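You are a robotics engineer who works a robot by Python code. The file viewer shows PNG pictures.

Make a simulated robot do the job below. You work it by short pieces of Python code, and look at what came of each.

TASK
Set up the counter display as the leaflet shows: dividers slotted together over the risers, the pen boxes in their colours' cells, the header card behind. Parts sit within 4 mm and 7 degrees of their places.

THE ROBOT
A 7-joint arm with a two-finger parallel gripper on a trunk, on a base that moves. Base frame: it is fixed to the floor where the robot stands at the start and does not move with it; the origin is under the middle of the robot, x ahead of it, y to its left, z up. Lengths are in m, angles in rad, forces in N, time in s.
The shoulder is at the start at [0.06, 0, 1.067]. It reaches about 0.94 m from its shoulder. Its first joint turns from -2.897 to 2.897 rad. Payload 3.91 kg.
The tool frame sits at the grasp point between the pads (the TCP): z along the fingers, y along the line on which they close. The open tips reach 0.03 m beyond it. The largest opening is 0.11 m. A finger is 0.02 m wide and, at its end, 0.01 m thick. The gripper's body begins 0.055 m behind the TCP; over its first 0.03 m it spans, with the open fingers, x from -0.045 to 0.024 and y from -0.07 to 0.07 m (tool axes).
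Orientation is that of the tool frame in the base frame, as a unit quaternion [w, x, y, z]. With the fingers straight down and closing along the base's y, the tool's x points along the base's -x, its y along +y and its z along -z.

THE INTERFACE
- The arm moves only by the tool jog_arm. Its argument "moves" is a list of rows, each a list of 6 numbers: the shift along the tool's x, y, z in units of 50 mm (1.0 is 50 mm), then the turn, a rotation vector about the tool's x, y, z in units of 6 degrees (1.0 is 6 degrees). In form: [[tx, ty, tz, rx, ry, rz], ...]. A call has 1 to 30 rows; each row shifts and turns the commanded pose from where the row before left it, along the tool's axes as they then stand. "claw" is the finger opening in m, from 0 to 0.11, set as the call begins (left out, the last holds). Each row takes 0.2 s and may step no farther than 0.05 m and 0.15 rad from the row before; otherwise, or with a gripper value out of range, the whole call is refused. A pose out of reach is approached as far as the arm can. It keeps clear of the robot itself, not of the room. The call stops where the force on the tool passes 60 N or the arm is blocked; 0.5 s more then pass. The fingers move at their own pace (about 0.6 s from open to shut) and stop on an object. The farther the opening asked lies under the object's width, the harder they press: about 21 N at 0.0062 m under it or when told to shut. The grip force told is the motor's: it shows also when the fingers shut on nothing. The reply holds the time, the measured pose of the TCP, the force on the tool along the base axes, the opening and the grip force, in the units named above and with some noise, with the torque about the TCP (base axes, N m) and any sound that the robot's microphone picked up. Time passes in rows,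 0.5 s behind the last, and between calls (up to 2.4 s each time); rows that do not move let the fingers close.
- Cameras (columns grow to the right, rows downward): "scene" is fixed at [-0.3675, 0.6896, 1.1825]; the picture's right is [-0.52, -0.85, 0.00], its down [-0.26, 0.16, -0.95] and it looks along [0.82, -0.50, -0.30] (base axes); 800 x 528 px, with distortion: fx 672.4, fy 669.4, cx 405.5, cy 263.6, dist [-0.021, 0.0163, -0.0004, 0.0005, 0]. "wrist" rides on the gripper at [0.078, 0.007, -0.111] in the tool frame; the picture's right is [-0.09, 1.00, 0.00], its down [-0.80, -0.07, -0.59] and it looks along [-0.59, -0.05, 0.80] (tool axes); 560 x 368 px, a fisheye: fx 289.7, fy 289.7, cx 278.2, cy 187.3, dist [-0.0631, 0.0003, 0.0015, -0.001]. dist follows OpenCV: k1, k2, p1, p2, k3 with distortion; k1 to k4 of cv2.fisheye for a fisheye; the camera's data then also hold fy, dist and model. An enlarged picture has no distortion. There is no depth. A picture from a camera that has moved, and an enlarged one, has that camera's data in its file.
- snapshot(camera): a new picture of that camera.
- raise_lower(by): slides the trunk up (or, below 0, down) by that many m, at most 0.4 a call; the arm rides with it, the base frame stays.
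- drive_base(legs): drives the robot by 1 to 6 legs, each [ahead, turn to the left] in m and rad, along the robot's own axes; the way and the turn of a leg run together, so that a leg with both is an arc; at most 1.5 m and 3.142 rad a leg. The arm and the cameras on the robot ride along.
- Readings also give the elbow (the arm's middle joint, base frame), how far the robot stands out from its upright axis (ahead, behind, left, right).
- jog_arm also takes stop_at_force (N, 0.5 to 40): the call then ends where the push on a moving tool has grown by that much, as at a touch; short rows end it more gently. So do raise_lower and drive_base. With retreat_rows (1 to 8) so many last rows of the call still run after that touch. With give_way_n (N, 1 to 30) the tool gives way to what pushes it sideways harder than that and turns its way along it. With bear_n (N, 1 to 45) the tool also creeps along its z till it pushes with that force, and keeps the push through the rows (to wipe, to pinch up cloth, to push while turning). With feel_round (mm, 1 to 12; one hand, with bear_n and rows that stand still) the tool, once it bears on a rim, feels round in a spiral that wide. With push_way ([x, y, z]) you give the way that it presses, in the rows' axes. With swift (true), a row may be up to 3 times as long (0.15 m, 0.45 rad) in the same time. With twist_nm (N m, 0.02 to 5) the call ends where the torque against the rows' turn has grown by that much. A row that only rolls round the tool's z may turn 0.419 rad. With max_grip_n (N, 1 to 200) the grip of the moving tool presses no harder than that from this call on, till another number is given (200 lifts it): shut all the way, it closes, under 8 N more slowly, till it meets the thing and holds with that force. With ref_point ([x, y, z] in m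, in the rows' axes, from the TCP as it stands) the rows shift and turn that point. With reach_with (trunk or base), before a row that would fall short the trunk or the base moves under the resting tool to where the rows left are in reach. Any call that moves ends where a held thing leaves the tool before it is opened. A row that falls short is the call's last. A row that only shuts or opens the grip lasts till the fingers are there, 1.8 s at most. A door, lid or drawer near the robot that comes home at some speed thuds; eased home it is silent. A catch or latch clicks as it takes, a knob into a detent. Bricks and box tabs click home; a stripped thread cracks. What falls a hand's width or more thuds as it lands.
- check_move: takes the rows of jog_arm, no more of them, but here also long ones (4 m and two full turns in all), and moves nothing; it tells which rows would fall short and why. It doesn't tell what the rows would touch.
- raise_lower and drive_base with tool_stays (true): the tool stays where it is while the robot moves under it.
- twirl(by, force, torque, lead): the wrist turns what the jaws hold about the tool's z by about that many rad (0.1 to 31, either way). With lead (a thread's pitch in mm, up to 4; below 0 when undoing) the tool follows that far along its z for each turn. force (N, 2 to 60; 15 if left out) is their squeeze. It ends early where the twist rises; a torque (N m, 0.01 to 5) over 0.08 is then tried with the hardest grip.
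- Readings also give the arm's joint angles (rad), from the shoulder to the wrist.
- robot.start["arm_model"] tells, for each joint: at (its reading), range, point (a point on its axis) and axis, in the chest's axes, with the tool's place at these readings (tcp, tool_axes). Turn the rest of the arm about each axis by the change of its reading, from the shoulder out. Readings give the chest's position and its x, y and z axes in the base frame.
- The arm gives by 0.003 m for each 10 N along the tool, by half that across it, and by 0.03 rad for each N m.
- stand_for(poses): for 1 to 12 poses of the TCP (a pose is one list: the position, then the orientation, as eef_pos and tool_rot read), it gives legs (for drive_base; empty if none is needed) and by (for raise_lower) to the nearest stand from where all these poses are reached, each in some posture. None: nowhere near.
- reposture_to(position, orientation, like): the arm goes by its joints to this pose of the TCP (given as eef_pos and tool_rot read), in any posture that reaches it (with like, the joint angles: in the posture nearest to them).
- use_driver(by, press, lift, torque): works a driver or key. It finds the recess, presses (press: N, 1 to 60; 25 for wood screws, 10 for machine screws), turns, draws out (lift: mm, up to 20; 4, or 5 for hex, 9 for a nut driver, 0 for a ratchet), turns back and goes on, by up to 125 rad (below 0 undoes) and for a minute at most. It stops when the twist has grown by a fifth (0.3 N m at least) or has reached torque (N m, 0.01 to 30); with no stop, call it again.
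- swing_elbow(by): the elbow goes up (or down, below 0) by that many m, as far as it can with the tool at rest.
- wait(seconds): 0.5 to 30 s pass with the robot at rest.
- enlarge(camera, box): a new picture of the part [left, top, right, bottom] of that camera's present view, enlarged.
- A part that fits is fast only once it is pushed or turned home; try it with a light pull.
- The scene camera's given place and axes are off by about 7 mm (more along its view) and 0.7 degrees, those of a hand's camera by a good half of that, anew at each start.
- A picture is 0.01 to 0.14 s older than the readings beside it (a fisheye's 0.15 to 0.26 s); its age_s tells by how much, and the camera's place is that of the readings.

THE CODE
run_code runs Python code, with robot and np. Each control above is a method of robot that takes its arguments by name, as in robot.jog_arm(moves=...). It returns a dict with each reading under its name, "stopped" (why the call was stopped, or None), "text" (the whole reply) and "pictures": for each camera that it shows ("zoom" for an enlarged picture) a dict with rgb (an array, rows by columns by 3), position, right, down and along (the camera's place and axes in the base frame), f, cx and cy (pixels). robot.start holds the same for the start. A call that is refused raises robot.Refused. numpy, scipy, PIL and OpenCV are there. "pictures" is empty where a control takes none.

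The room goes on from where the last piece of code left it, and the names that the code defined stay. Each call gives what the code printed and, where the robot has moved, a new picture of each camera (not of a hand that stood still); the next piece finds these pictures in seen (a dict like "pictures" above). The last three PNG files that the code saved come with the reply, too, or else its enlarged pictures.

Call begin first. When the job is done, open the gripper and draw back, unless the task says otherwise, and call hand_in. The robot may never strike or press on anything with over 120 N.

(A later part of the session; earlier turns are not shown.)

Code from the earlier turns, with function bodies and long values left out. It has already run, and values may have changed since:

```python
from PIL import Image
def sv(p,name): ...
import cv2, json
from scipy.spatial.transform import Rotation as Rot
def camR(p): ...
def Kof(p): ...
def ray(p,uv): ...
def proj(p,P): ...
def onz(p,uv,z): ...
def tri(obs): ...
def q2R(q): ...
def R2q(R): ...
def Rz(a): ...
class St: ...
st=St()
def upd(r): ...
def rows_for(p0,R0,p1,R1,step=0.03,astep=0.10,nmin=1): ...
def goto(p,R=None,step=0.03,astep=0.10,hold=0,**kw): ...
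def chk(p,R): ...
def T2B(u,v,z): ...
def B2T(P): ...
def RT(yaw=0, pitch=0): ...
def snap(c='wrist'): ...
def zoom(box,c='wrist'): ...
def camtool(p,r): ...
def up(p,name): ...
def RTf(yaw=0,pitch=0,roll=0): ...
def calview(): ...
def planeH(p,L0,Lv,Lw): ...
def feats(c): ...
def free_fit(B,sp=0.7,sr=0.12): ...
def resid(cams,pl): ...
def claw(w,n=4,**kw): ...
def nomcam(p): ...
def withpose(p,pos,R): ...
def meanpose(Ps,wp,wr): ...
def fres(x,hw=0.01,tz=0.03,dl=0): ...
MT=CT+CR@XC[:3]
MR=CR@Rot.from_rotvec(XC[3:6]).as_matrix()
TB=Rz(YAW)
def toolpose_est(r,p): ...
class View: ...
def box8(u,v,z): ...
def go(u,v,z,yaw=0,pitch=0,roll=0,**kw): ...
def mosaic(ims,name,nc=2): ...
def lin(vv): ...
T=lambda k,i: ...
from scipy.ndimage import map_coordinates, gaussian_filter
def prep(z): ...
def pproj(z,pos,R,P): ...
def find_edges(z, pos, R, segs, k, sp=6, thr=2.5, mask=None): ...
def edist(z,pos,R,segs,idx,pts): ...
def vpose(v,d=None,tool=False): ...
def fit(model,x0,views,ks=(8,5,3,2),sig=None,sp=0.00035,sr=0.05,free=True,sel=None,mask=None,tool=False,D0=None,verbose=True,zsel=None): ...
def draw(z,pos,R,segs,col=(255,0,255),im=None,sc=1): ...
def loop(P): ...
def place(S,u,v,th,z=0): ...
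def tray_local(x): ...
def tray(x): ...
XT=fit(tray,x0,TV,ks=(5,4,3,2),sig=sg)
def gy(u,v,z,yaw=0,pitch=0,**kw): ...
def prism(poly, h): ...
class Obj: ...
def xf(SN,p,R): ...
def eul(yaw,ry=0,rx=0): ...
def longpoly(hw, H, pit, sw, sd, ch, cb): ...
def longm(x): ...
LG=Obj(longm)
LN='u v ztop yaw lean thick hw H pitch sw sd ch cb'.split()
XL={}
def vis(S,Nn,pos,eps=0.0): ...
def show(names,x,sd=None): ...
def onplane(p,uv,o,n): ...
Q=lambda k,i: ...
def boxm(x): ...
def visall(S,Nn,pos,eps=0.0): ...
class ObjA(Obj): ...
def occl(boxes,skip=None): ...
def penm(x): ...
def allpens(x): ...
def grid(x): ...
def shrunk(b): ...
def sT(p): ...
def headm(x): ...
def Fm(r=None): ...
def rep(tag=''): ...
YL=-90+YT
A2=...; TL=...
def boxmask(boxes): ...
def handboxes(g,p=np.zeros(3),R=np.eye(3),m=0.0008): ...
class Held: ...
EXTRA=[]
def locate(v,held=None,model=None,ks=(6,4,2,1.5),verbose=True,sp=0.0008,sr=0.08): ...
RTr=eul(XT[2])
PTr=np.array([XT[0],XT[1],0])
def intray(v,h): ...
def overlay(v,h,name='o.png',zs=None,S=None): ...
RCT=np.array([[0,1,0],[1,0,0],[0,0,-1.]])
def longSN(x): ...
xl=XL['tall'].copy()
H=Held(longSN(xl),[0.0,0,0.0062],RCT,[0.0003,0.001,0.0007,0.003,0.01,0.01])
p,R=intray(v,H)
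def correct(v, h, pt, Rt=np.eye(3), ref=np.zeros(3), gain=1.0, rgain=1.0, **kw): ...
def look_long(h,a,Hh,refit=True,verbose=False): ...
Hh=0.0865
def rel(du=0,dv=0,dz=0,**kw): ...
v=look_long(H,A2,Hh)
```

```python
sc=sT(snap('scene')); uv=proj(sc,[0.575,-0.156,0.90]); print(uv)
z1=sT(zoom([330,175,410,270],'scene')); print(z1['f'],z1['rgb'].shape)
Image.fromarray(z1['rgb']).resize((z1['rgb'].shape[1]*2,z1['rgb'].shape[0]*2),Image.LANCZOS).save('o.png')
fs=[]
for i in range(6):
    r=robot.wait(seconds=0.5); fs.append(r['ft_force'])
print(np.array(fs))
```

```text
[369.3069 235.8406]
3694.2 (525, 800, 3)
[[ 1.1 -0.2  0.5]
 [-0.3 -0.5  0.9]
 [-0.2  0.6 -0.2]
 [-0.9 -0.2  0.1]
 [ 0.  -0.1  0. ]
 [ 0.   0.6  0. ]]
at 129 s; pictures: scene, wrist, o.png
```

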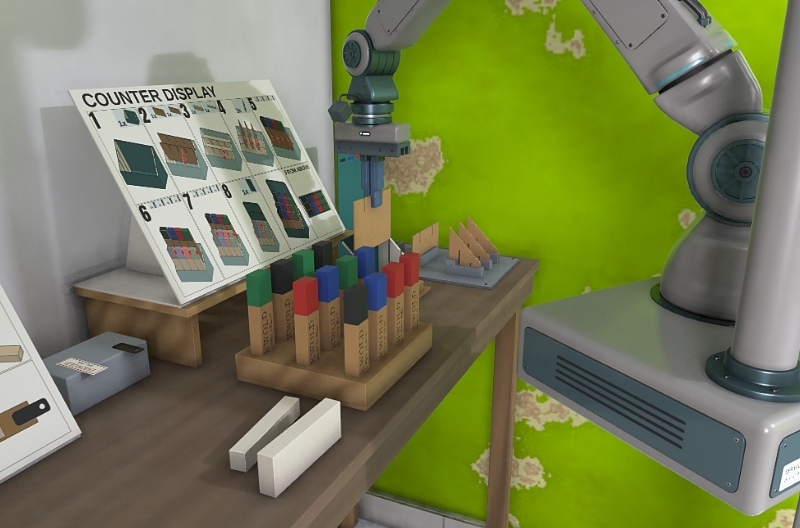

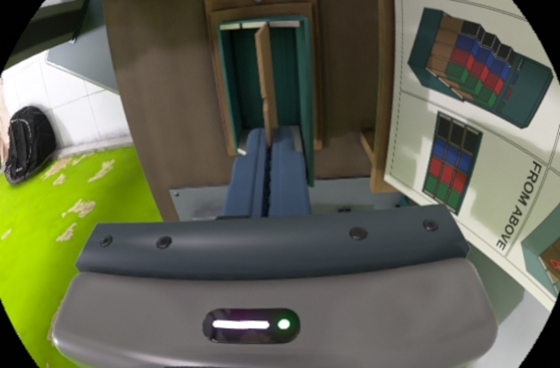

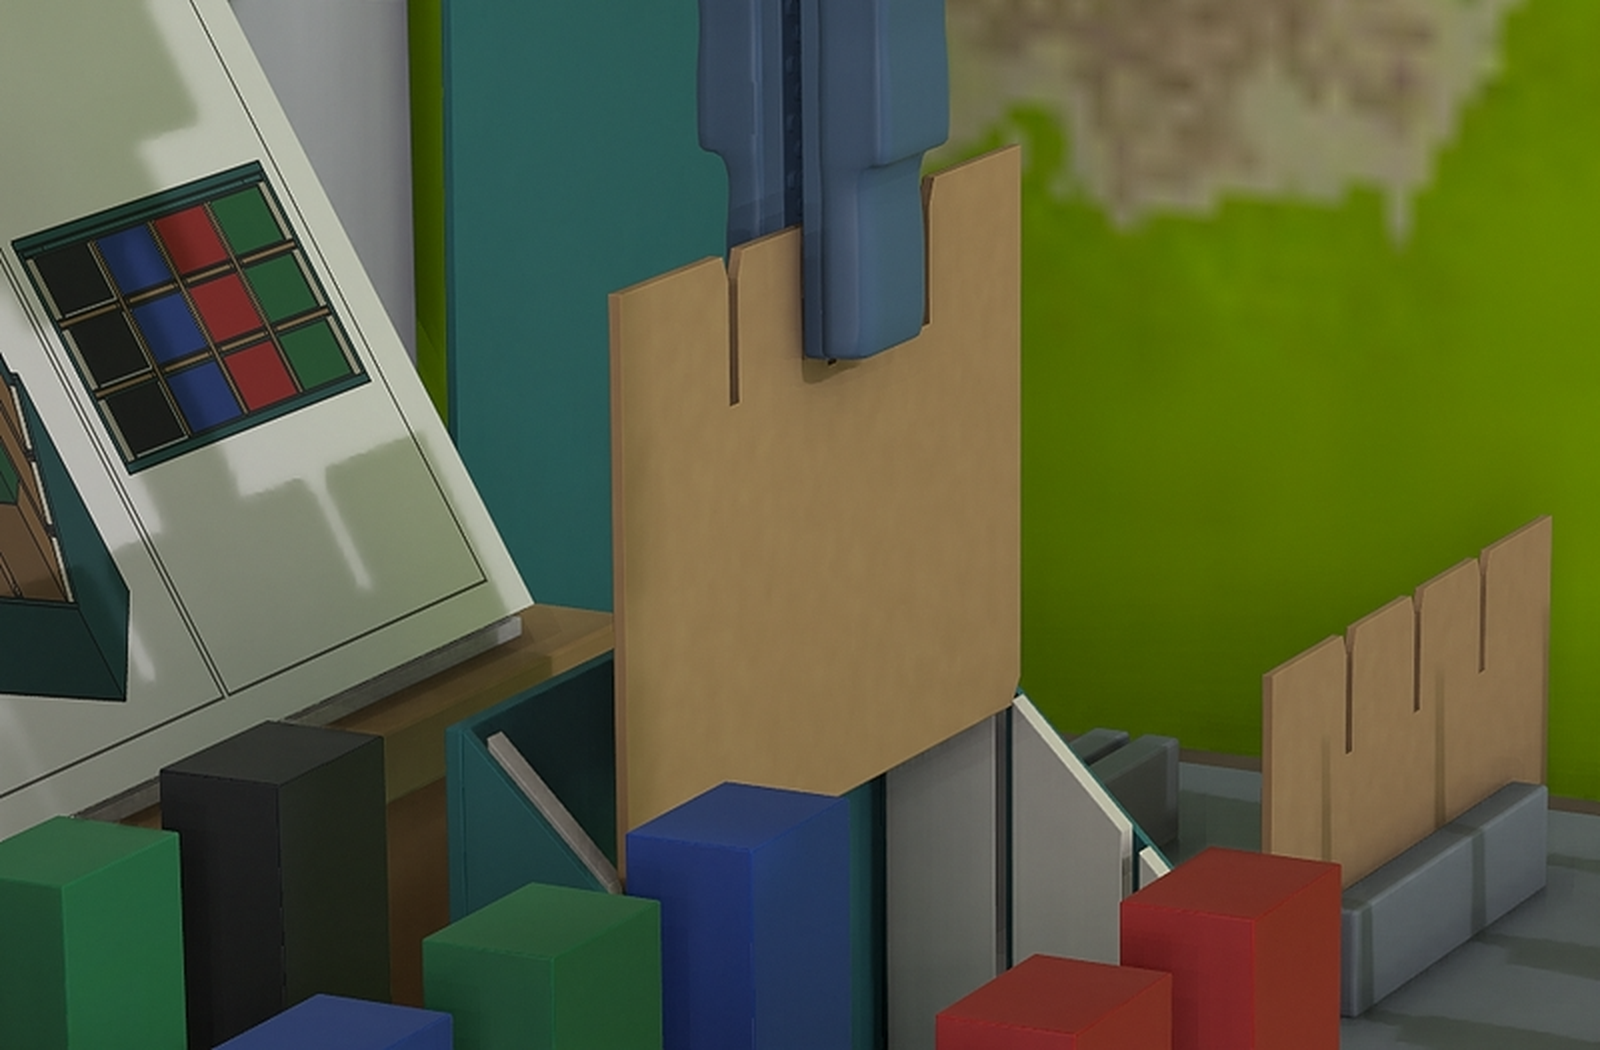

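```python
Hh=0.0912; xl[7]=Hh
H=Held(longSN(xl),[0.0,0,0.0062],RCT,[0.0003,0.001,0.0007,0.003,0.01,0.01])
rel(0.0005,0,0.0004); v=look_long(H,A2,Hh)
rel(0,0,-0.008,stop_at_force=2.5,step=0.0015); rep(); v=look_long(H,A2,Hh)
overlay(v,H)
```

```text
a near/far 43.13 43.22 (want 43.12) b 0.12 zbot 875.7 875.5 rot [0.1  0.12 0.04] held [ 0.15  0.47 -0.18] F [-0.16 -0.13 -0.13]
 cmd [ 0.5748 -0.1571  0.9653] meas [ 0.5741 -0.1565  0.9661] F [ 0.05  0.13 -0.11] Tq [-0.04 -0.01 -0.02] gap 0.0012 gf 20.9 stop None []
a near/far 41.14 41.16 (want 43.12) b 0.35 zbot 867.3 867.1 rot [0.12 0.21 0.01] held [ 0.17  0.48 -0.18] F [ 0.05  0.13 -0.11]
at 131 s; pictures: scene, wrist, o.png
```

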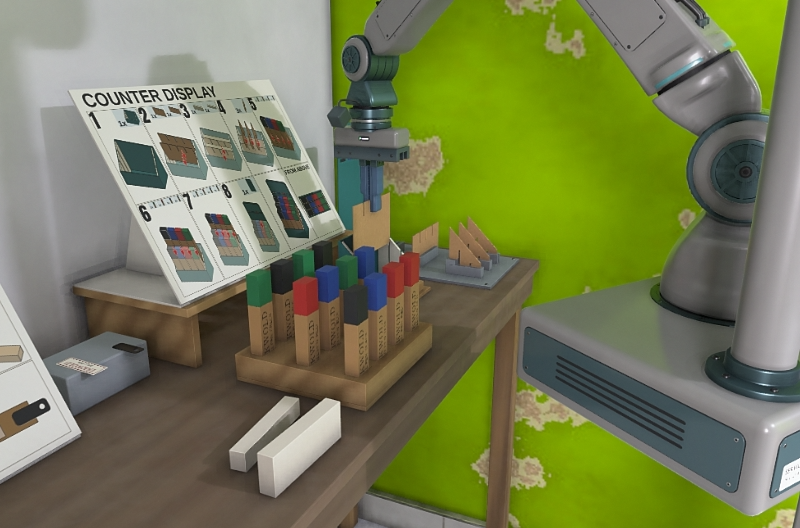

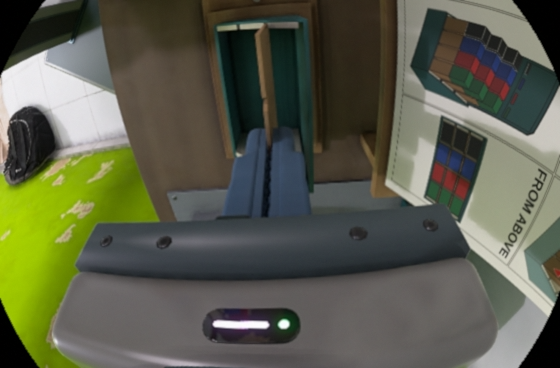

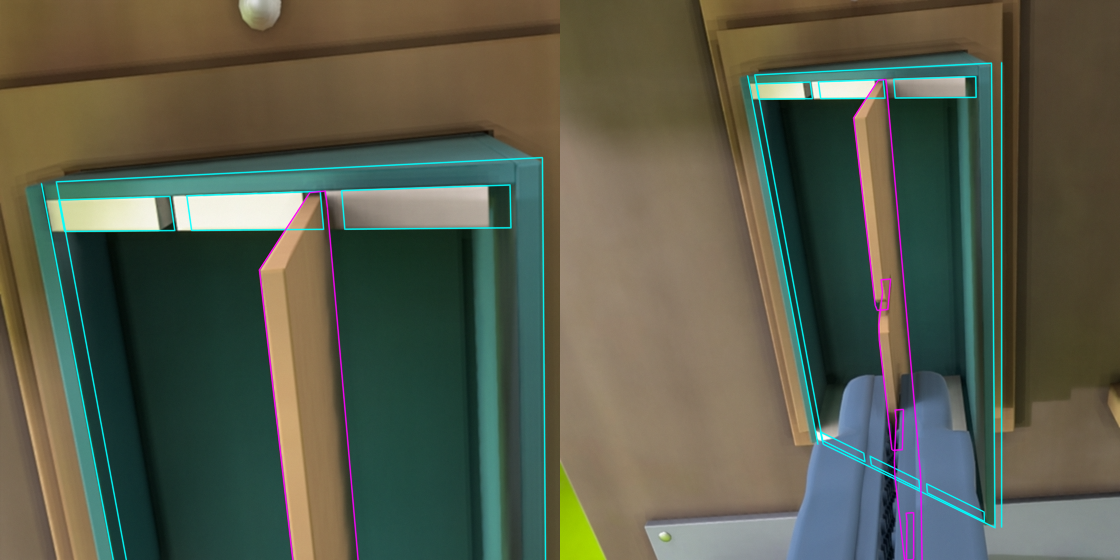

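```python
def grads(z):
    if '_g' not in z:
        F=prep(z); z['_g']=(np.gradient(F,axis=2),np.gradient(F,axis=1))
    return z['_g']
def coarse(v,S,mask,rng=0.003,stp=0.0003,tool=False,axes=np.eye(3)[:2],zsel=None):
    pos,R=vpose(v,None,tool); P=[];D=[]
    for A,B in S:
        L=np.linalg.norm(B-A)
        if L<0.0015: continue
        n=int(np.clip(L/0.0015,2,14)); t=(np.arange(n)+0.5)/n; P.append(A+t[:,None]*(B-A)); D.append(np.tile((B-A)/L,(n,1)))
    P=np.vstack(P);D=np.vstack(D); ok=mask(P,pos) if mask else np.ones(len(P),bool); P=P[ok];D=D[ok]
    g=np.arange(-rng,rng+1e-9,stp); O=np.array([a*axes[0]+b*axes[1] for a in g for b in g]); sc=np.zeros(len(O))
    for j,z in enumerate(v.z):
        if zsel is not None and j not in zsel: continue
        gx,gy_=grads(z); q=pproj(z,pos,R,P); d=pproj(z,pos,R,P+D*1e-4)-q; d/=np.linalg.norm(d,axis=1,keepdims=True)
        k=(q>25).all(1)&(q<535).all(1)
        if not k.any(): continue
        Q=pproj(z,pos,R,P[k][None]+O[:,None,:]); c=[Q[...,1],Q[...,0]]; G=0
        for ch in range(3): G=G+(-d[k,1]*map_coordinates(gx[ch],c,order=1)+d[k,0]*map_coordinates(gy_[ch],c,order=1))**2
        sc+=np.tanh(np.sqrt(G)/8).sum(1)
    return O[np.argmax(sc)]
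def locate(v,held=None,model=None,ks=(4,3,2,1.5),verbose=True,sp=0.0008,sr=0.08,rng=0.003):
    B=handboxes(v.r['finger_gap'],v.tp,v.tR,0.0012)+([held.box(v.tp,v.tR,0.0012)] if held else [])+EXTRA
    S=tray(XT) if model is None else model; m=boxmask(B)
    o=coarse(v,S,m,rng)
    fit(lambda x:S,[0.],[v],ks=ks,mask=m,sp=sp,sr=sr,verbose=verbose,D0=np.r_[-o,0,0,0]); d=fit.D[0]
    pos,R=vpose(v,d); tR=R@MR.T; tp=pos-tR@MT
    v.q=(len(fit.e),np.median(abs(fit.e)),np.mean(abs(fit.e)<1))
    if verbose or v.q[1]>0.6: print('coarse',-o*1000,'cam delta',(d[:3]*1000).round(2),np.degrees(d[3:]).round(2),v.q)
    v.tp,v.tR=tp,tR
v=look_long(H,A2,Hh,verbose=True)
rel(0,0,-0.04,stop_at_force=3,step=0.004); rep(); v=look_long(H,A2,Hh)
```

```text
n 154 med|e| 0.19
held [ 0.17  0.48 -0.2 ] [ 0.    0.01 -0.02] sd [0.1  0.11 0.68] [0.12 0.04 0.1 ]
n 468 med|e| 0.32
coarse [1.8 0.  0. ] cam delta [ 1.16 -0.26 -0.75] [ 0.06 -0.08 -0.02] (468, np.float64(0.31742847119309214), np.float64(0.7393162393162394))
a near/far 43.48 43.57 (want 43.12) b 0.23 zbot 867.7 867.4 rot [0.12 0.14 0.04] held [ 0.17  0.48 -0.2 ] F [ 0.05  0.13 -0.11]
 cmd [ 0.5748 -0.1571  0.9253] meas [ 0.5744 -0.157   0.9252] F [-0.06 -0.06  0.  ] Tq [-0.   -0.02  0.03] gap 0.0012 gf 21.3 stop None []
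a near/far 43.14 43.06 (want 43.12) b 0.36 zbot 827.3 827.0 rot [ 0.15  0.17 -0.03] held [ 0.14  0.41 -0.13] F [-0.06 -0.06  0.  ]
at 134 s; pictures: scene, wrist, 349_zoom.png, 352_zoom.png, 353_zoom.png
```

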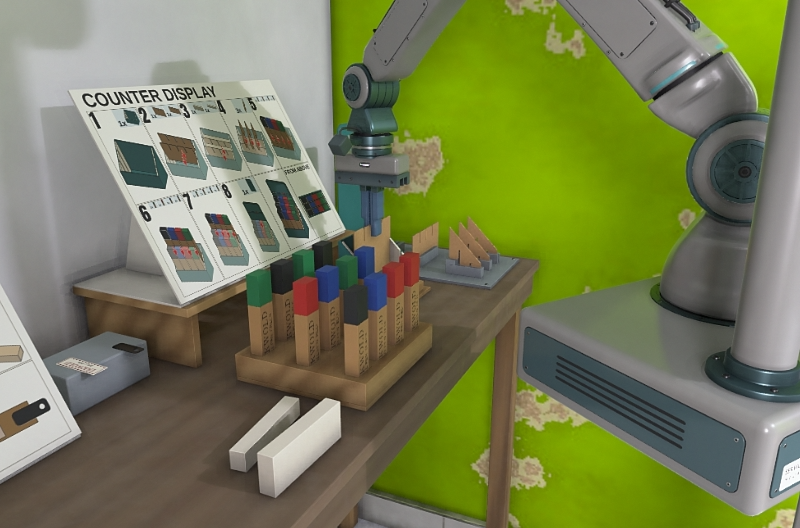

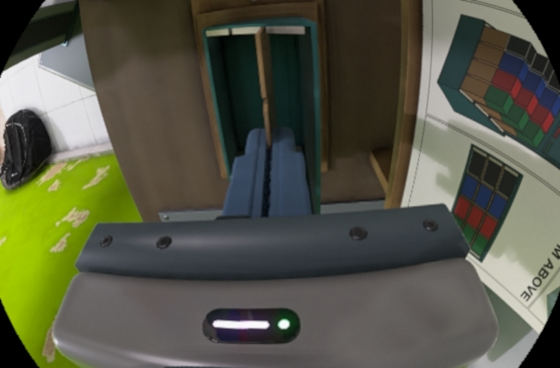

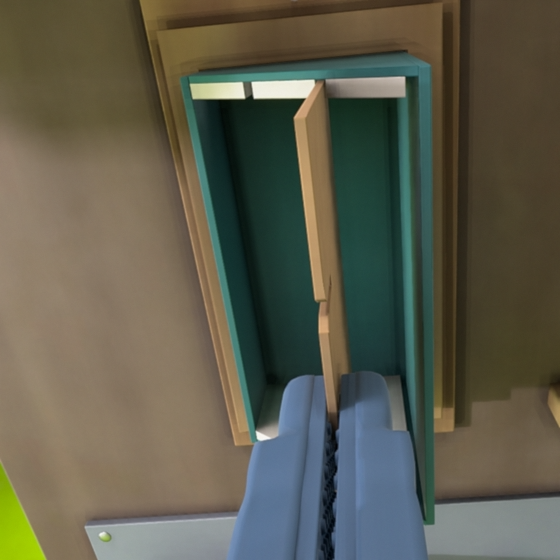

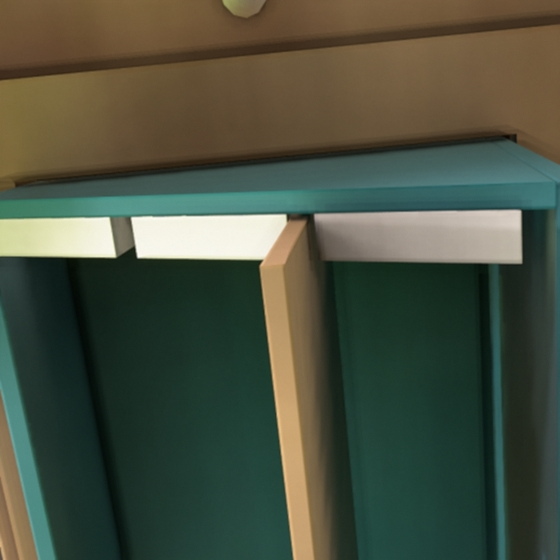

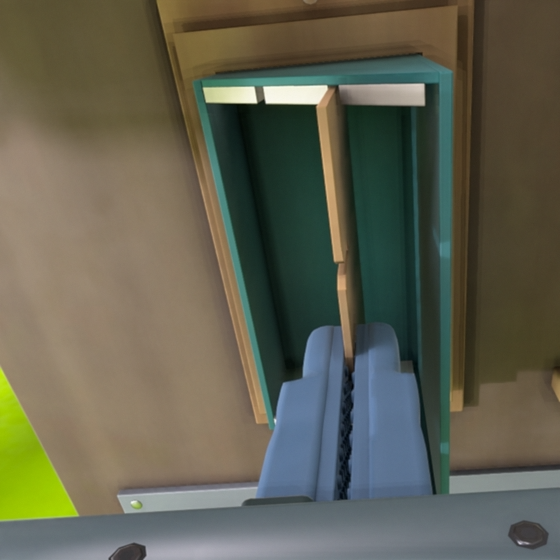

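```python
rel(0,-0.0002,-0.034,stop_at_force=3,step=0.004); rep()
if not st.r['stopped']:
    rel(0,0,-0.014,stop_at_force=3,step=0.0012); rep()
v=look_long(H,A2,Hh); overlay(v,H)
```

```text
cmd [ 0.5748 -0.1573  0.8913] meas [ 0.5752 -0.157   0.8916] F [ 0.28  0.35 -0.34] Tq [-0.02  0.    0.  ] gap 0.0012 gf 21.2 stop None []
STOPPED: stopped in row 6: the force on the tool changed by as much as was asked; the commanded pose now lies on the row's line, as far along as the tool got
 cmd [ 0.5754 -0.1575  0.8885] meas [ 0.5754 -0.1575  0.8885] F [0.23 0.69 0.3 ] Tq [-0.01  0.03 -0.02] gap 0.0012 gf 21.0 stop stopped in row 6: the force on the tool changed by as much as was asked; the commanded pose now lies on the row's line, as far along as the tool got []
a near/far 43.74 43.53 (want 43.12) b -0.08 zbot 789.7 789.6 rot [ 0.05  0.23 -0.1 ] held [ 0.12  0.39 -0.08] F [0.23 0.69 0.3 ]
at 139 s; pictures: scene, wrist, o.png
```

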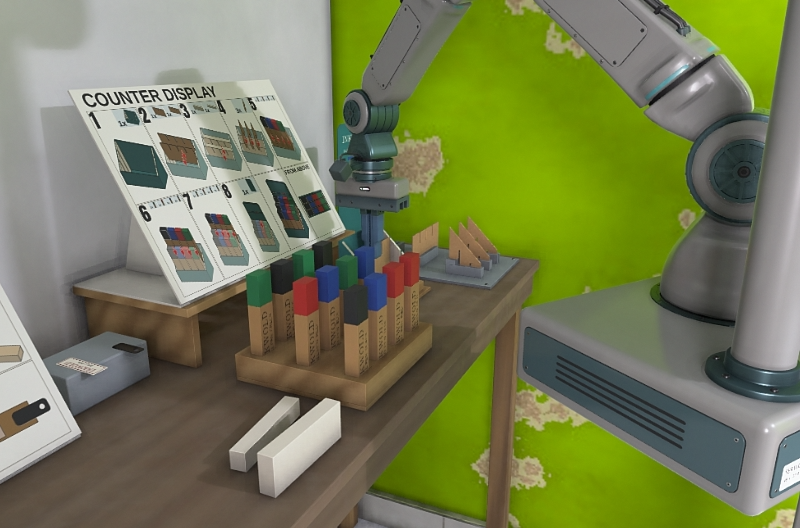

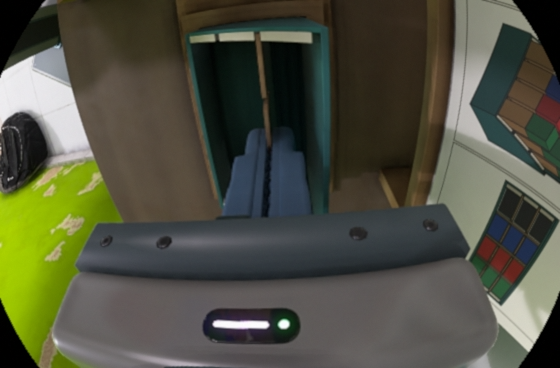

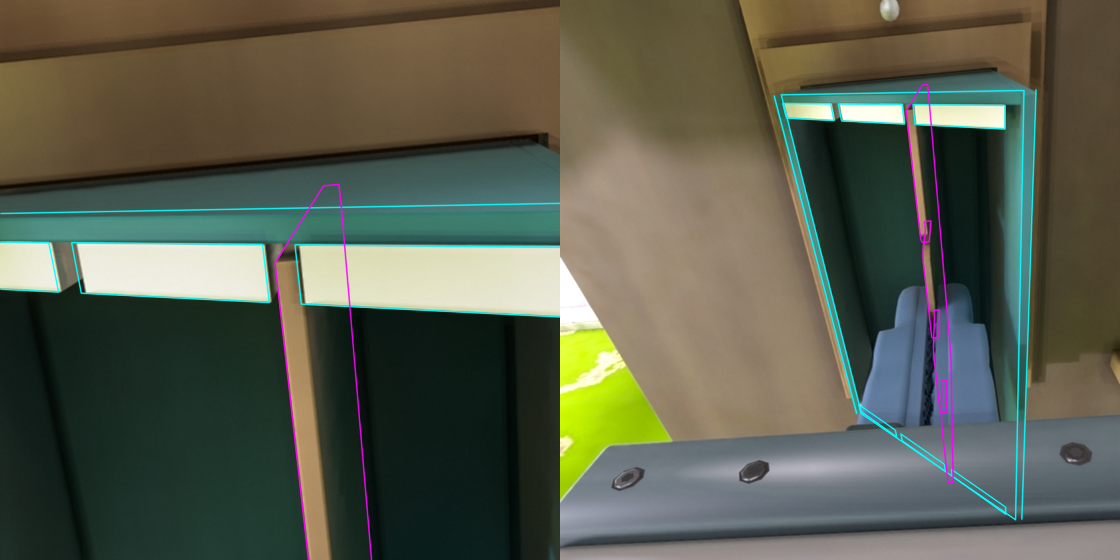

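```python
rel(0,0,-0.0015); rep('press'); v=look_long(H,A2,Hh)
rel(0,0,0.0012); rep()
claw(0.009,5); rep('open')
rel(0,0,0.06,step=0.006,stop_at_force=3); rep('up')
gy(0.56,-0.17,1.0,YL,0)
claw(0.06)
v=View(); v.zoom(box8((0.53,0.60),(-0.225,-0.088),(0.79,0.9)),5); locate(v)
p=TL(A2); x=xl.copy(); x[:5]=[p[0],p[1],0.881,XT[2],0]; x[5]=0.002
x=fit(LG,x,[v],ks=(5,3,2),sig=[0.001,0.001,0.003,0.003,0.005]+[1e-6]*8,sel=LG.sel,free=False); show(LN[:5],x[:5],fit.sd)
Image.fromarray(draw(v.z[0],*vpose(v),LG.vs(x,vpose(v)[0]),sc=2)).save('o.png')
```

```text
press cmd [ 0.5754 -0.1575  0.887 ] meas [ 0.5755 -0.1571  0.8882] F [-0.55  0.52  4.12] Tq [-0.12  0.01  0.03] gap 0.0012 gf 21.1 stop None []
a near/far 43.67 43.33 (want 43.12) b -0.10 zbot 789.2 789.5 rot [-0.14  0.35 -0.15] held [ 0.11  0.33 -0.08] F [-0.55  0.52  4.12]
 cmd [ 0.5754 -0.1575  0.8882] meas [ 0.5751 -0.1573  0.8883] F [0.45 0.46 3.  ] Tq [-0.15  0.01  0.01] gap 0.0012 gf 21.2 stop None []
open cmd [ 0.5754 -0.1575  0.8882] meas [ 0.5742 -0.1571  0.8862] F [-0.14 -0.03  0.38] Tq [-0.    0.01  0.01] gap 0.0087 gf 0.2 stop None []
up cmd [ 0.5754 -0.1575  0.9482] meas [ 0.574  -0.1579  0.9467] F [-0.07 -0.12  0.39] Tq [-0.05  0.01  0.02] gap 0.0087 gf 0.0 stop None []
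n 361 med|e| 0.29
coarse [ 1.2 -0.3 -0. ] cam delta [ 0.83 -0.43 -0.36] [ 0.   -0.07 -0.02] (361, np.float64(0.2944409295513495), np.float64(0.8254847645429363))
n 144 med|e| 0.12
u=575.20(0.09) v=-156.07(0.21) ztop=879.60(2.73) yaw=8.23(1.23) lean=-0.56(1.25)
at 148 s; pictures: scene, wrist, o.png
```

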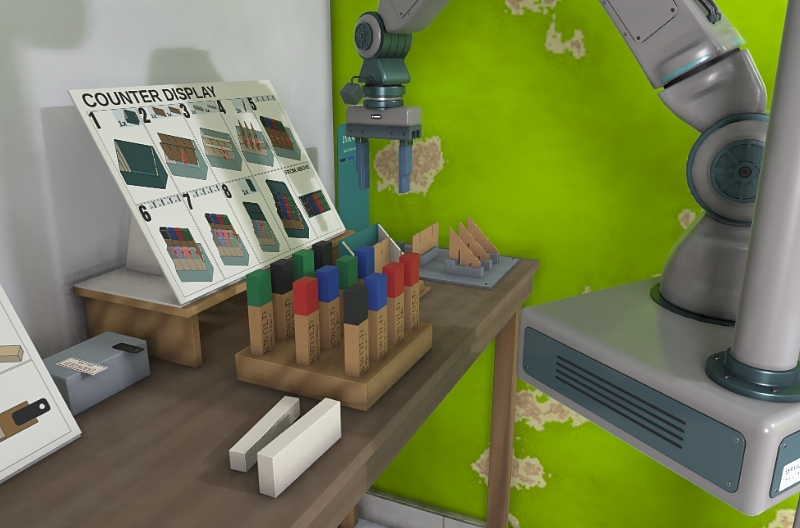

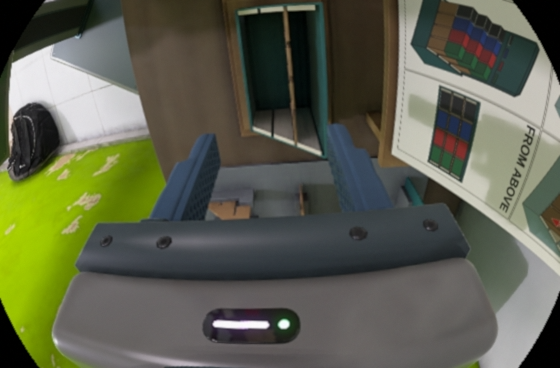

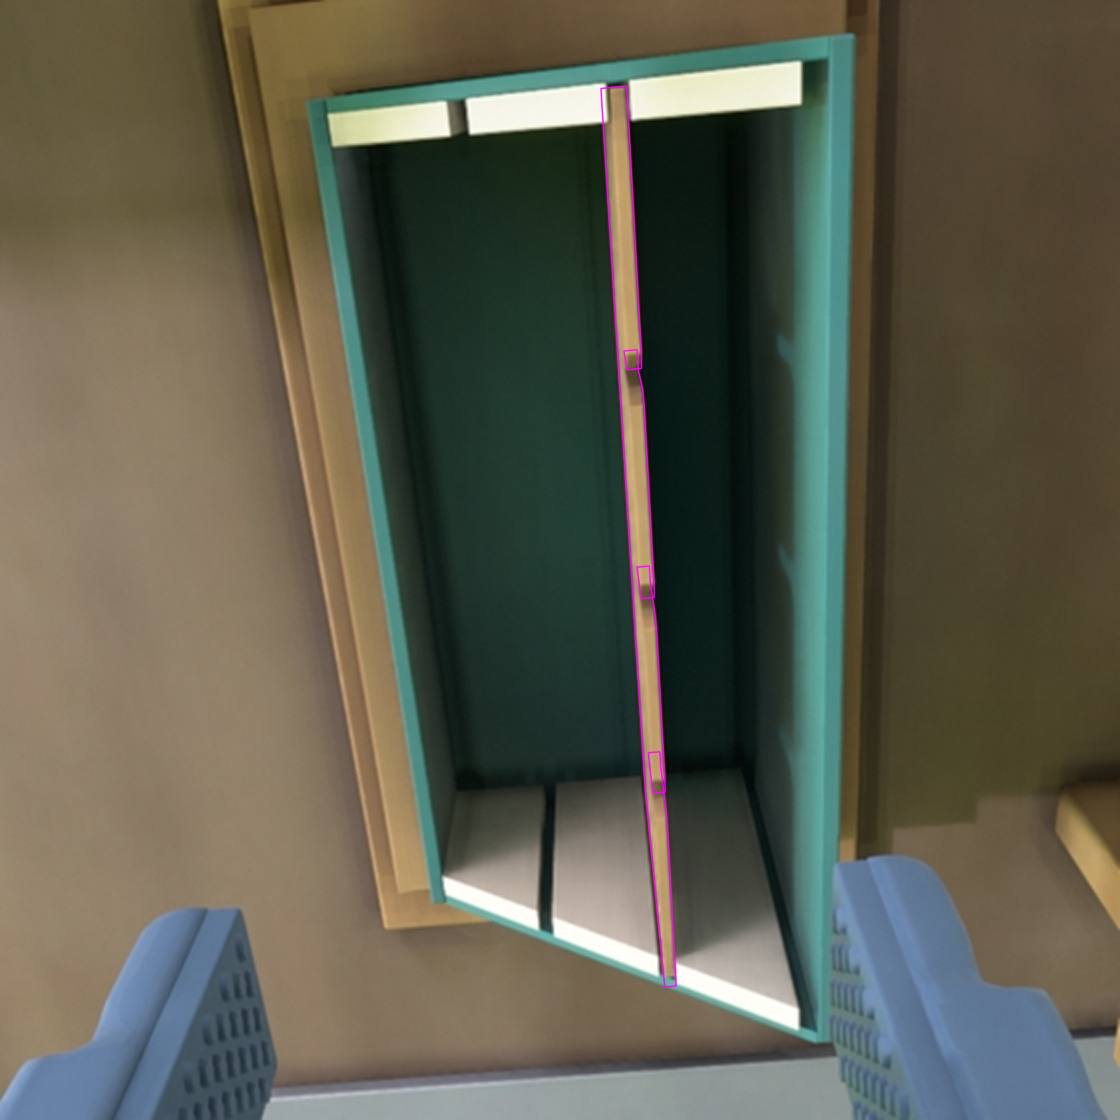

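```python
z1=sT(zoom([330,205,410,275],'scene'))
Image.fromarray(z1['rgb']).resize((z1['rgb'].shape[1]*3//2,z1['rgb'].shape[0]*3//2),Image.LANCZOS).save('o.png')
claw(0.11)
gy(0.54,-0.16,1.0,-40,10); gy(0.55,-0.16,0.98,0,25)
v2=View(); v2.zoom(box8((0.53,0.60),(-0.225,-0.156),(0.83,0.9)),5); v2.zoom(box8((0.53,0.60),(-0.156,-0.088),(0.83,0.9)),5); locate(v2)
x=fit(LG,x,[v,v2],ks=(8,5,3,2),sig=[0.001,0.001,0.003,0.003,0.005]+[1e-6]*5+[0.002,1e-6,1e-6],sel=LG.sel,free=False); show(LN,x,fit.sd)
mosaic([draw(z,*vpose(v2),LG.vs(x,vpose(v2)[0])) for z in v2.z]+v2.z,'o2.png')
```

```text
n 556 med|e| 0.21
coarse [0.  0.9 0. ] cam delta [ 0.15  0.81 -0.24] [0.   0.01 0.04] (556, np.float64(0.2098844117992429), np.float64(0.9856115107913669))
n 318 med|e| 0.31
u=575.26(0.06) v=-156.29(0.06) ztop=878.58(0.17) yaw=8.63(1.05) lean=1.12(1.05) thick=2.00(0.00) hw=63.65(0.00) H=91.20(0.00) pitch=30.70(0.00) sw=2.70(0.00) sd=19.52(0.52) ch=2.00(0.00) cb=2.00(0.00)
at 153 s; pictures: scene, wrist, o.png, o2.png
```

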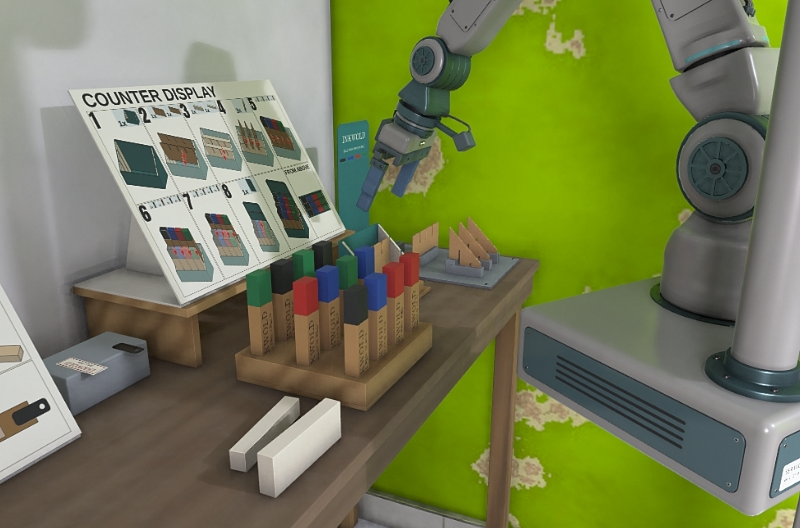

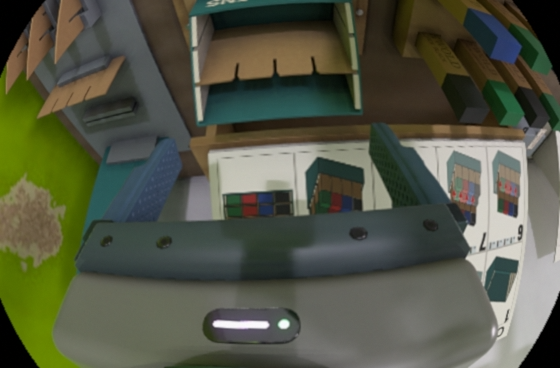

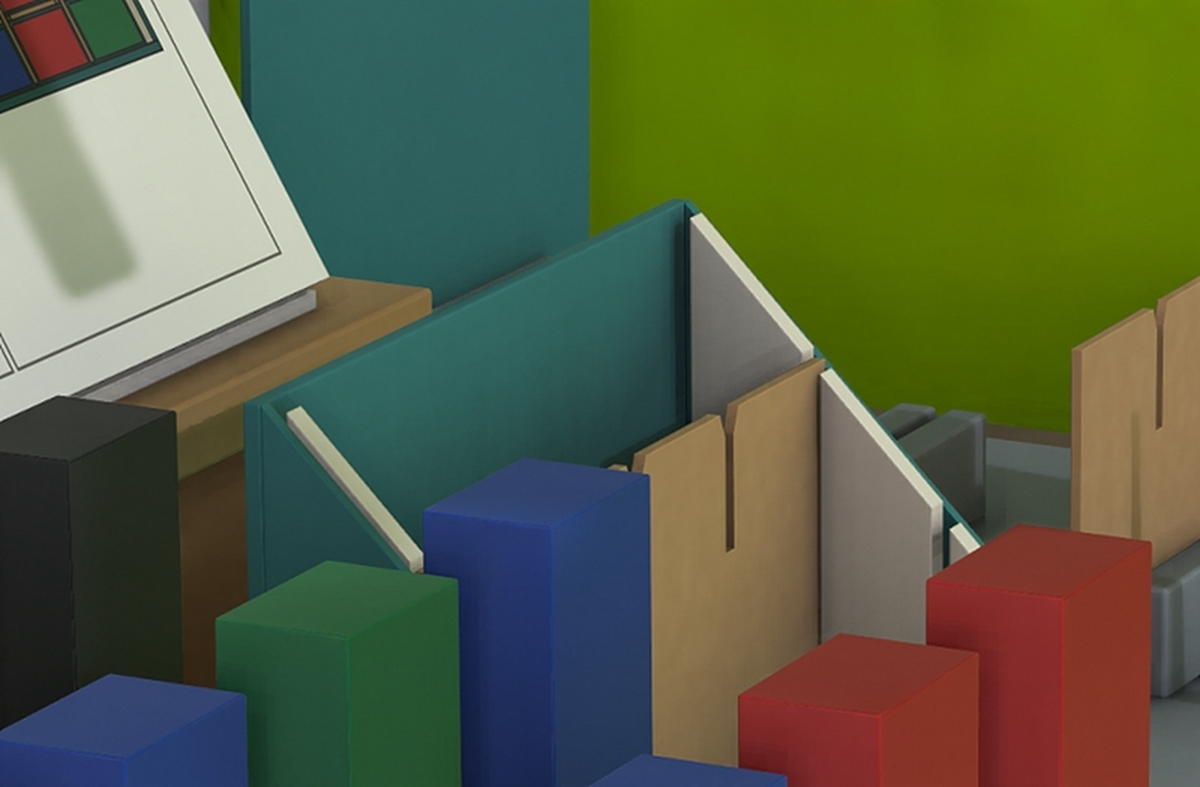

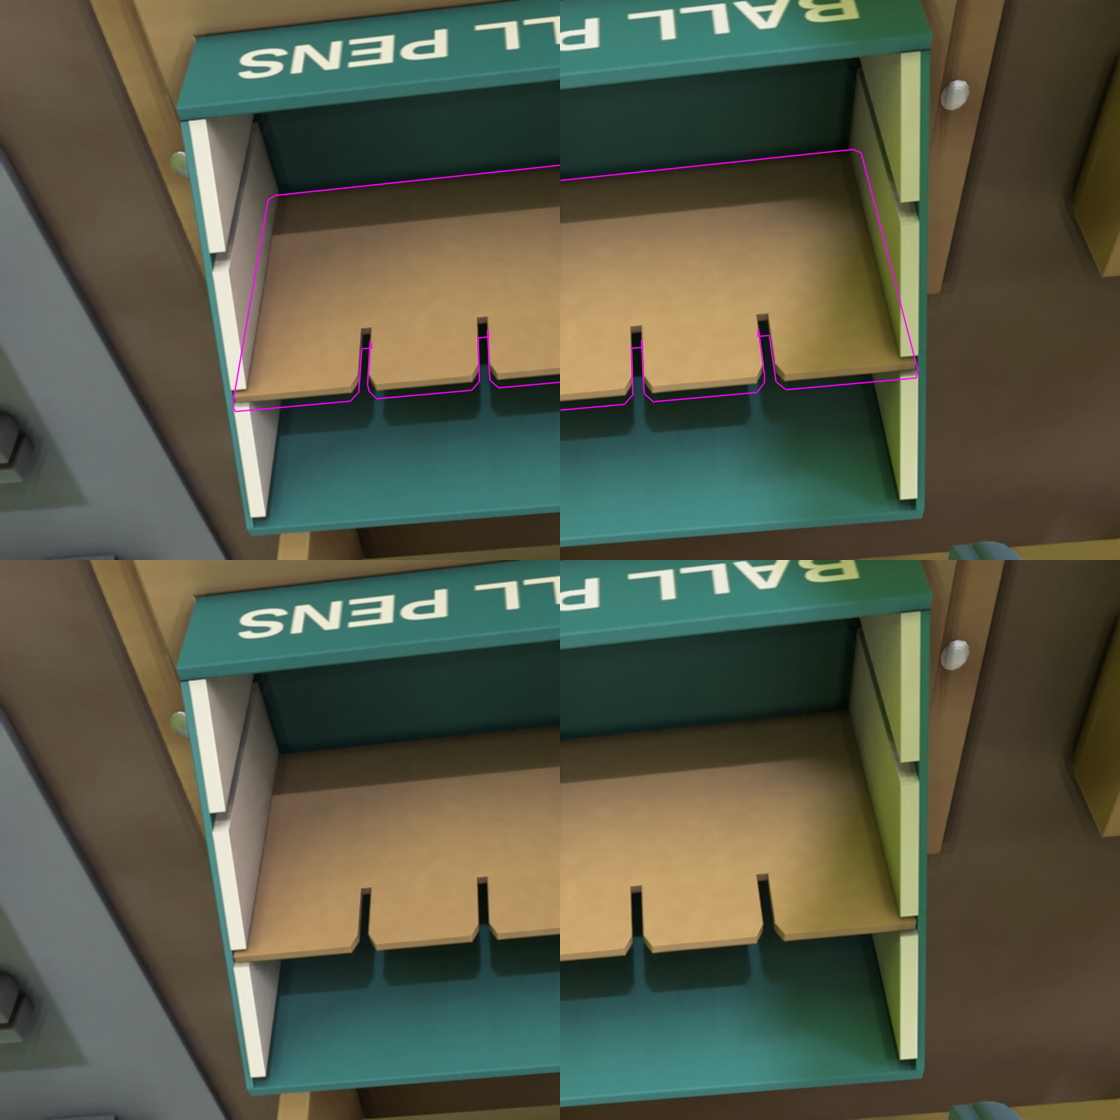

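```python
claw(0.02)
gy(0.55,-0.25,1.0,-45,10)
gy(0.580,-0.3908,0.97,YL,0)
gy(0.580,-0.3908,0.905,YL,0,step=0.015,hold=3)
v=View(0); v.zoom(box8((0.575,0.585),(-0.455,-0.325),(0.785,0.85)))
v.zoom(box8((0.575,0.585),(-0.365,-0.325),(0.785,0.85)))
xs=XL['short'].copy(); xs[5:13]=[0.002,0.06365,0.0663,0.0307,0.0027,0.0217,0.002,0.002]; xs[2]=0.849
LGA=ObjA(longm)
x=fit(LGA,xs,[v],ks=(6,4,3,2),sig=[0.002,0.002,0.003,0.003,0.005]+[1e-6]*8,sel=LGA.sel,free=False,mask=boxmask(handboxes(0.02,v.tp,v.tR))); show(LN[:5],x[:5],fit.sd); print(v.tp)
mosaic([draw(z,*vpose(v),LGA.vs(x,vpose(v)[0])) for z in v.z],'o.png')
```

```text
n 248 med|e| 0.34
u=579.82(0.05) v=-391.91(0.13) ztop=846.06(0.75) yaw=4.86(0.85) lean=-0.89(0.85)
[ 0.5788 -0.391   0.9047]
at 159 s; pictures: scene, wrist, o.png
```

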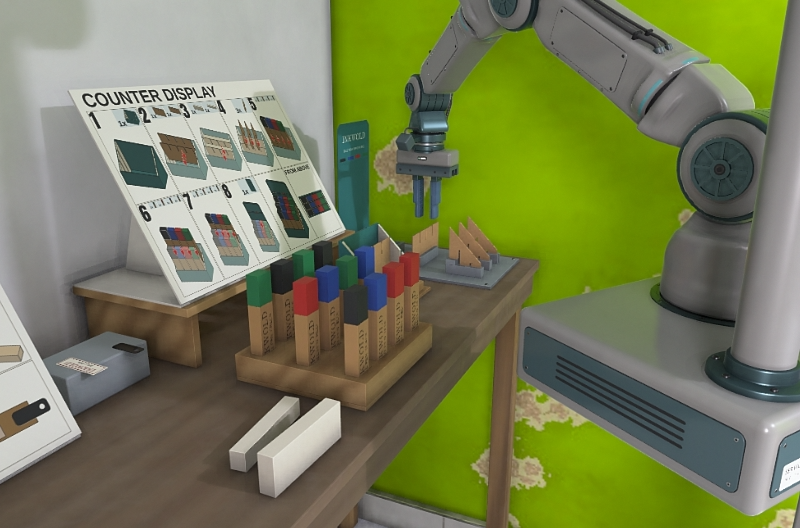

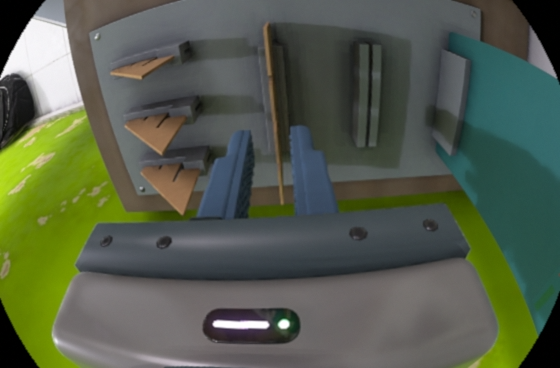

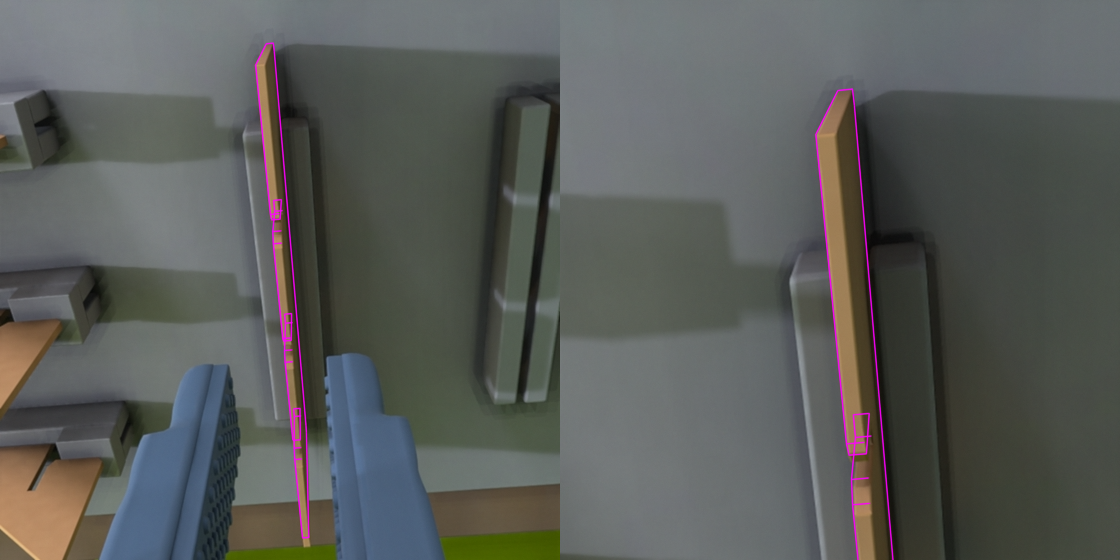

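```python
for zz in (0.846,0.848,0.850,0.852):
    a=onz(v.Z(0),(307,546.5),zz); b=onz(v.Z(1),(267,135),zz); print(zz,a,b,np.linalg.norm(a-b))
im=v.z[0]['rgb']
mosaic([cv2.resize(im[490:560,270:340],None,fx=8,fy=8,interpolation=cv2.INTER_CUBIC),cv2.resize(v.z[1]['rgb'][80:150,240:310],None,fx=8,fy=8,interpolation=cv2.INTER_CUBIC),cv2.resize(v.z[1]['rgb'][420:560,230:370],None,fx=4,fy=4,interpolation=cv2.INTER_CUBIC)],'o.png',3)
```

```text
0.846 [ 0.5804 -0.4595  0.846 ] [ 0.5797 -0.3284  0.846 ] 0.1310422228485358
0.848 [ 0.5805 -0.4578  0.848 ] [ 0.5798 -0.3283  0.848 ] 0.129507571868711
0.85 [ 0.5806 -0.4561  0.85  ] [ 0.5799 -0.3281  0.85  ] 0.12797292088888604
0.852 [ 0.5807 -0.4544  0.852 ] [ 0.58  -0.328  0.852] 0.12643826990906118
at 159 s; pictures: o.png
```

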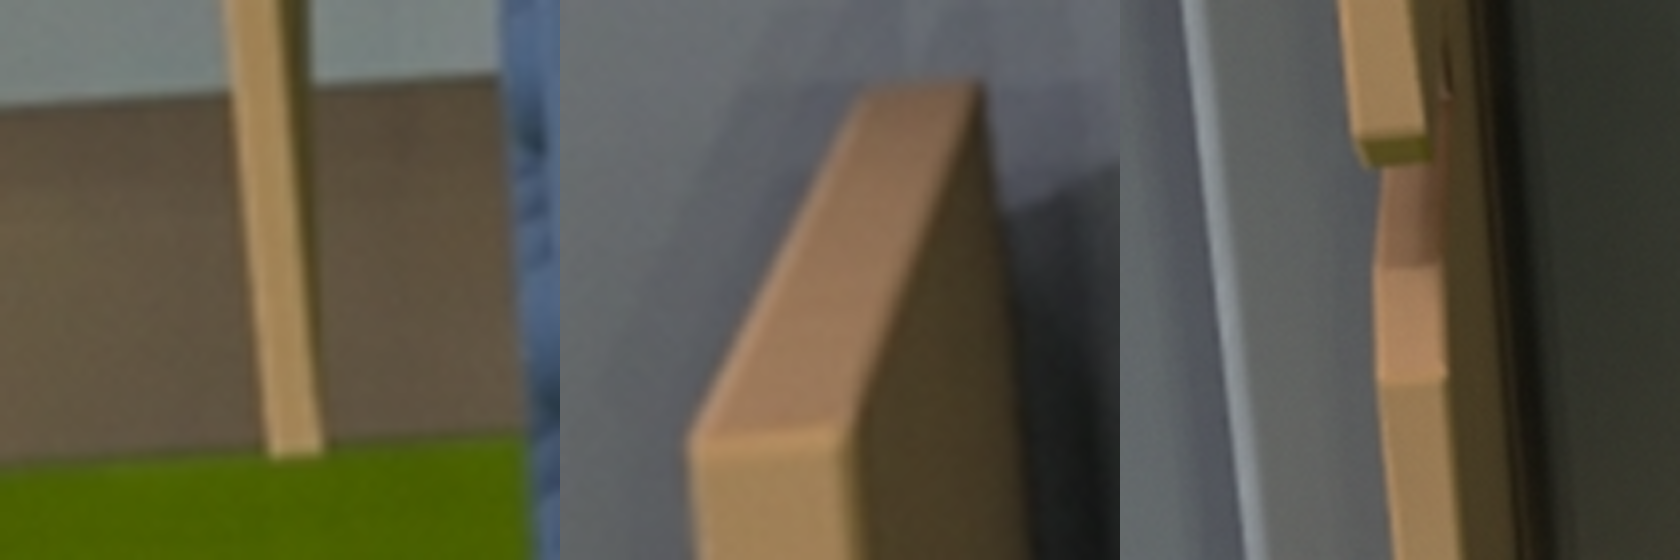

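```python
import os,glob
fs=sorted(glob.glob('*_wrist.png')); 
for f in fs[-30:]:
    i=Image.open(f); print(f,{k:str(a)[:110] for k,a in i.info.items()})
```

```text
at 159 s; pictures: none, as the robot has not moved
```

```python
print(os.getcwd()); fs=sorted(os.listdir('.')); print(len(fs),fs[-100:])
```

```text
/workdir/runs/start0
28 ['.link', '.mark', '.new', '.shown', 'cal.pkl', 'f1.png', 'f2.png', 'h.png', 'l1.png', 'l2.png', 'n.png', 'now.json', 'o.png', 'o2.png', 'p1.png', 'p2.png', 'pics', 'printed.txt', 'r1.png', 'r2.png', 'r3.png', 'r4.png', 't1.png', 't2.png', 't3.png', 't4.png', 't5.png', 'w0.png']
at 159 s; pictures: none, as the robot has not moved
```

```python
fs=sorted(os.listdir('pics')); print(len(fs),fs[-110:])
```

```text
550 ['317_zoom.json', '317_zoom.png', '318_zoom.json', '318_zoom.png', '320_wrist.json', '320_wrist.png', '321_zoom.json', '321_zoom.png', '322_zoom.json', '322_zoom.png', '323_scene.json', '323_scene.png', '323_wrist.json', '323_wrist.png', '325_wrist.json', '325_wrist.png', '326_zoom.json', '326_zoom.png', '327_zoom.json', '327_zoom.png', '328_scene.json', '328_scene.png', '328_wrist.json', '328_wrist.png', '329_scene.json', '329_scene.png', '330_zoom.json', '330_zoom.png', '337_scene.json', '337_scene.png', '337_wrist.json', '337_wrist.png', '339_wrist.json', '339_wrist.png', '340_zoom.json', '340_zoom.png', '341_zoom.json', '341_zoom.png', '343_wrist.json', '343_wrist.png', '344_zoom.json', '344_zoom.png', '345_zoom.json', '345_zoom.png', '346_scene.json', '346_scene.png', '346_wrist.json', '346_wrist.png', '347_wrist.json', '347_wrist.png', '348_zoom.json', '348_zoom.png', '349_zoom.json', '349_zoom.png', '351_wrist.json', '351_wrist.png', '352_zoom.json', '352_zoom.png', '353_zoom.json', '353_zoom.png', '354_scene.json',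 '354_scene.png', '354_wrist.json', '354_wrist.png', '357_wrist.json', '357_wrist.png', '358_zoom.json', '358_zoom.png', '359_zoom.json', '359_zoom.png', '360_scene.json', '360_scene.png', '360_wrist.json', '360_wrist.png', '362_wrist.json', '362_wrist.png', '363_zoom.json', '363_zoom.png', '364_zoom.json', '364_zoom.png', '371_wrist.json', '371_wrist.png', '372_zoom.json', '372_zoom.png', '373_scene.json', '373_scene.png', '373_wrist.json', '373_wrist.png', '374_zoom.json', '374_zoom.png', '379_wrist.json', '379_wrist.png', '380_zoom.json', '380_zoom.png', '381_zoom.json', '381_zoom.png', '382_scene.json', '382_scene.png', '382_wrist.json', '382_wrist.png', '387_wrist.json', '387_wrist.png', '388_zoom.json', '388_zoom.png', '389_zoom.json', '389_zoom.png', '390_scene.json', '390_scene.png', '390_wrist.json', '390_wrist.png']
at 159 s; pictures: none, as the robot has not moved
```

```python
ws=[f for f in fs if f.endswith('wrist.json')]
for f in ws[-30:-14]:
    j=json.load(open('pics/'+f)); print(f,B2T(j['position']))
sel_=[f for f in ws if 285<int(f[:3])<312]
ims=[cv2.resize(np.array(Image.open('pics/'+f[:-4]+'png').convert('RGB'))[15:155,245:285],None,fx=6,fy=6,interpolation=cv2.INTER_CUBIC) for f in sel_]
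print(sel_); mosaic(ims,'o.png',len(ims))
```

```text
273_wrist.json [ 0.5804 -0.2538  1.232 ]
278_wrist.json [ 0.4824 -0.3614  1.1997]
286_wrist.json [ 0.4824 -0.3614  1.1997]
292_wrist.json [ 0.6607 -0.309   1.0418]
295_wrist.json [ 0.6607 -0.309   1.0418]
299_wrist.json [ 0.6613 -0.3116  0.9902]
306_wrist.json [ 0.58   -0.0761  1.0981]
310_wrist.json [ 0.58   -0.0761  1.0981]
312_wrist.json [ 0.5811 -0.0766  1.0846]
316_wrist.json [ 0.5813 -0.0768  1.0861]
320_wrist.json [ 0.5799 -0.0767  1.0871]
323_wrist.json [ 0.5799 -0.0767  1.0871]
325_wrist.json [ 0.5809 -0.077   1.0854]
328_wrist.json [ 0.5809 -0.077   1.0854]
337_wrist.json [ 0.5802 -0.0779  1.0857]
339_wrist.json [ 0.5809 -0.0785  1.0861]
['286_wrist.json', '292_wrist.json', '295_wrist.json', '299_wrist.json', '306_wrist.json', '310_wrist.json']
at 159 s; pictures: o.png
```

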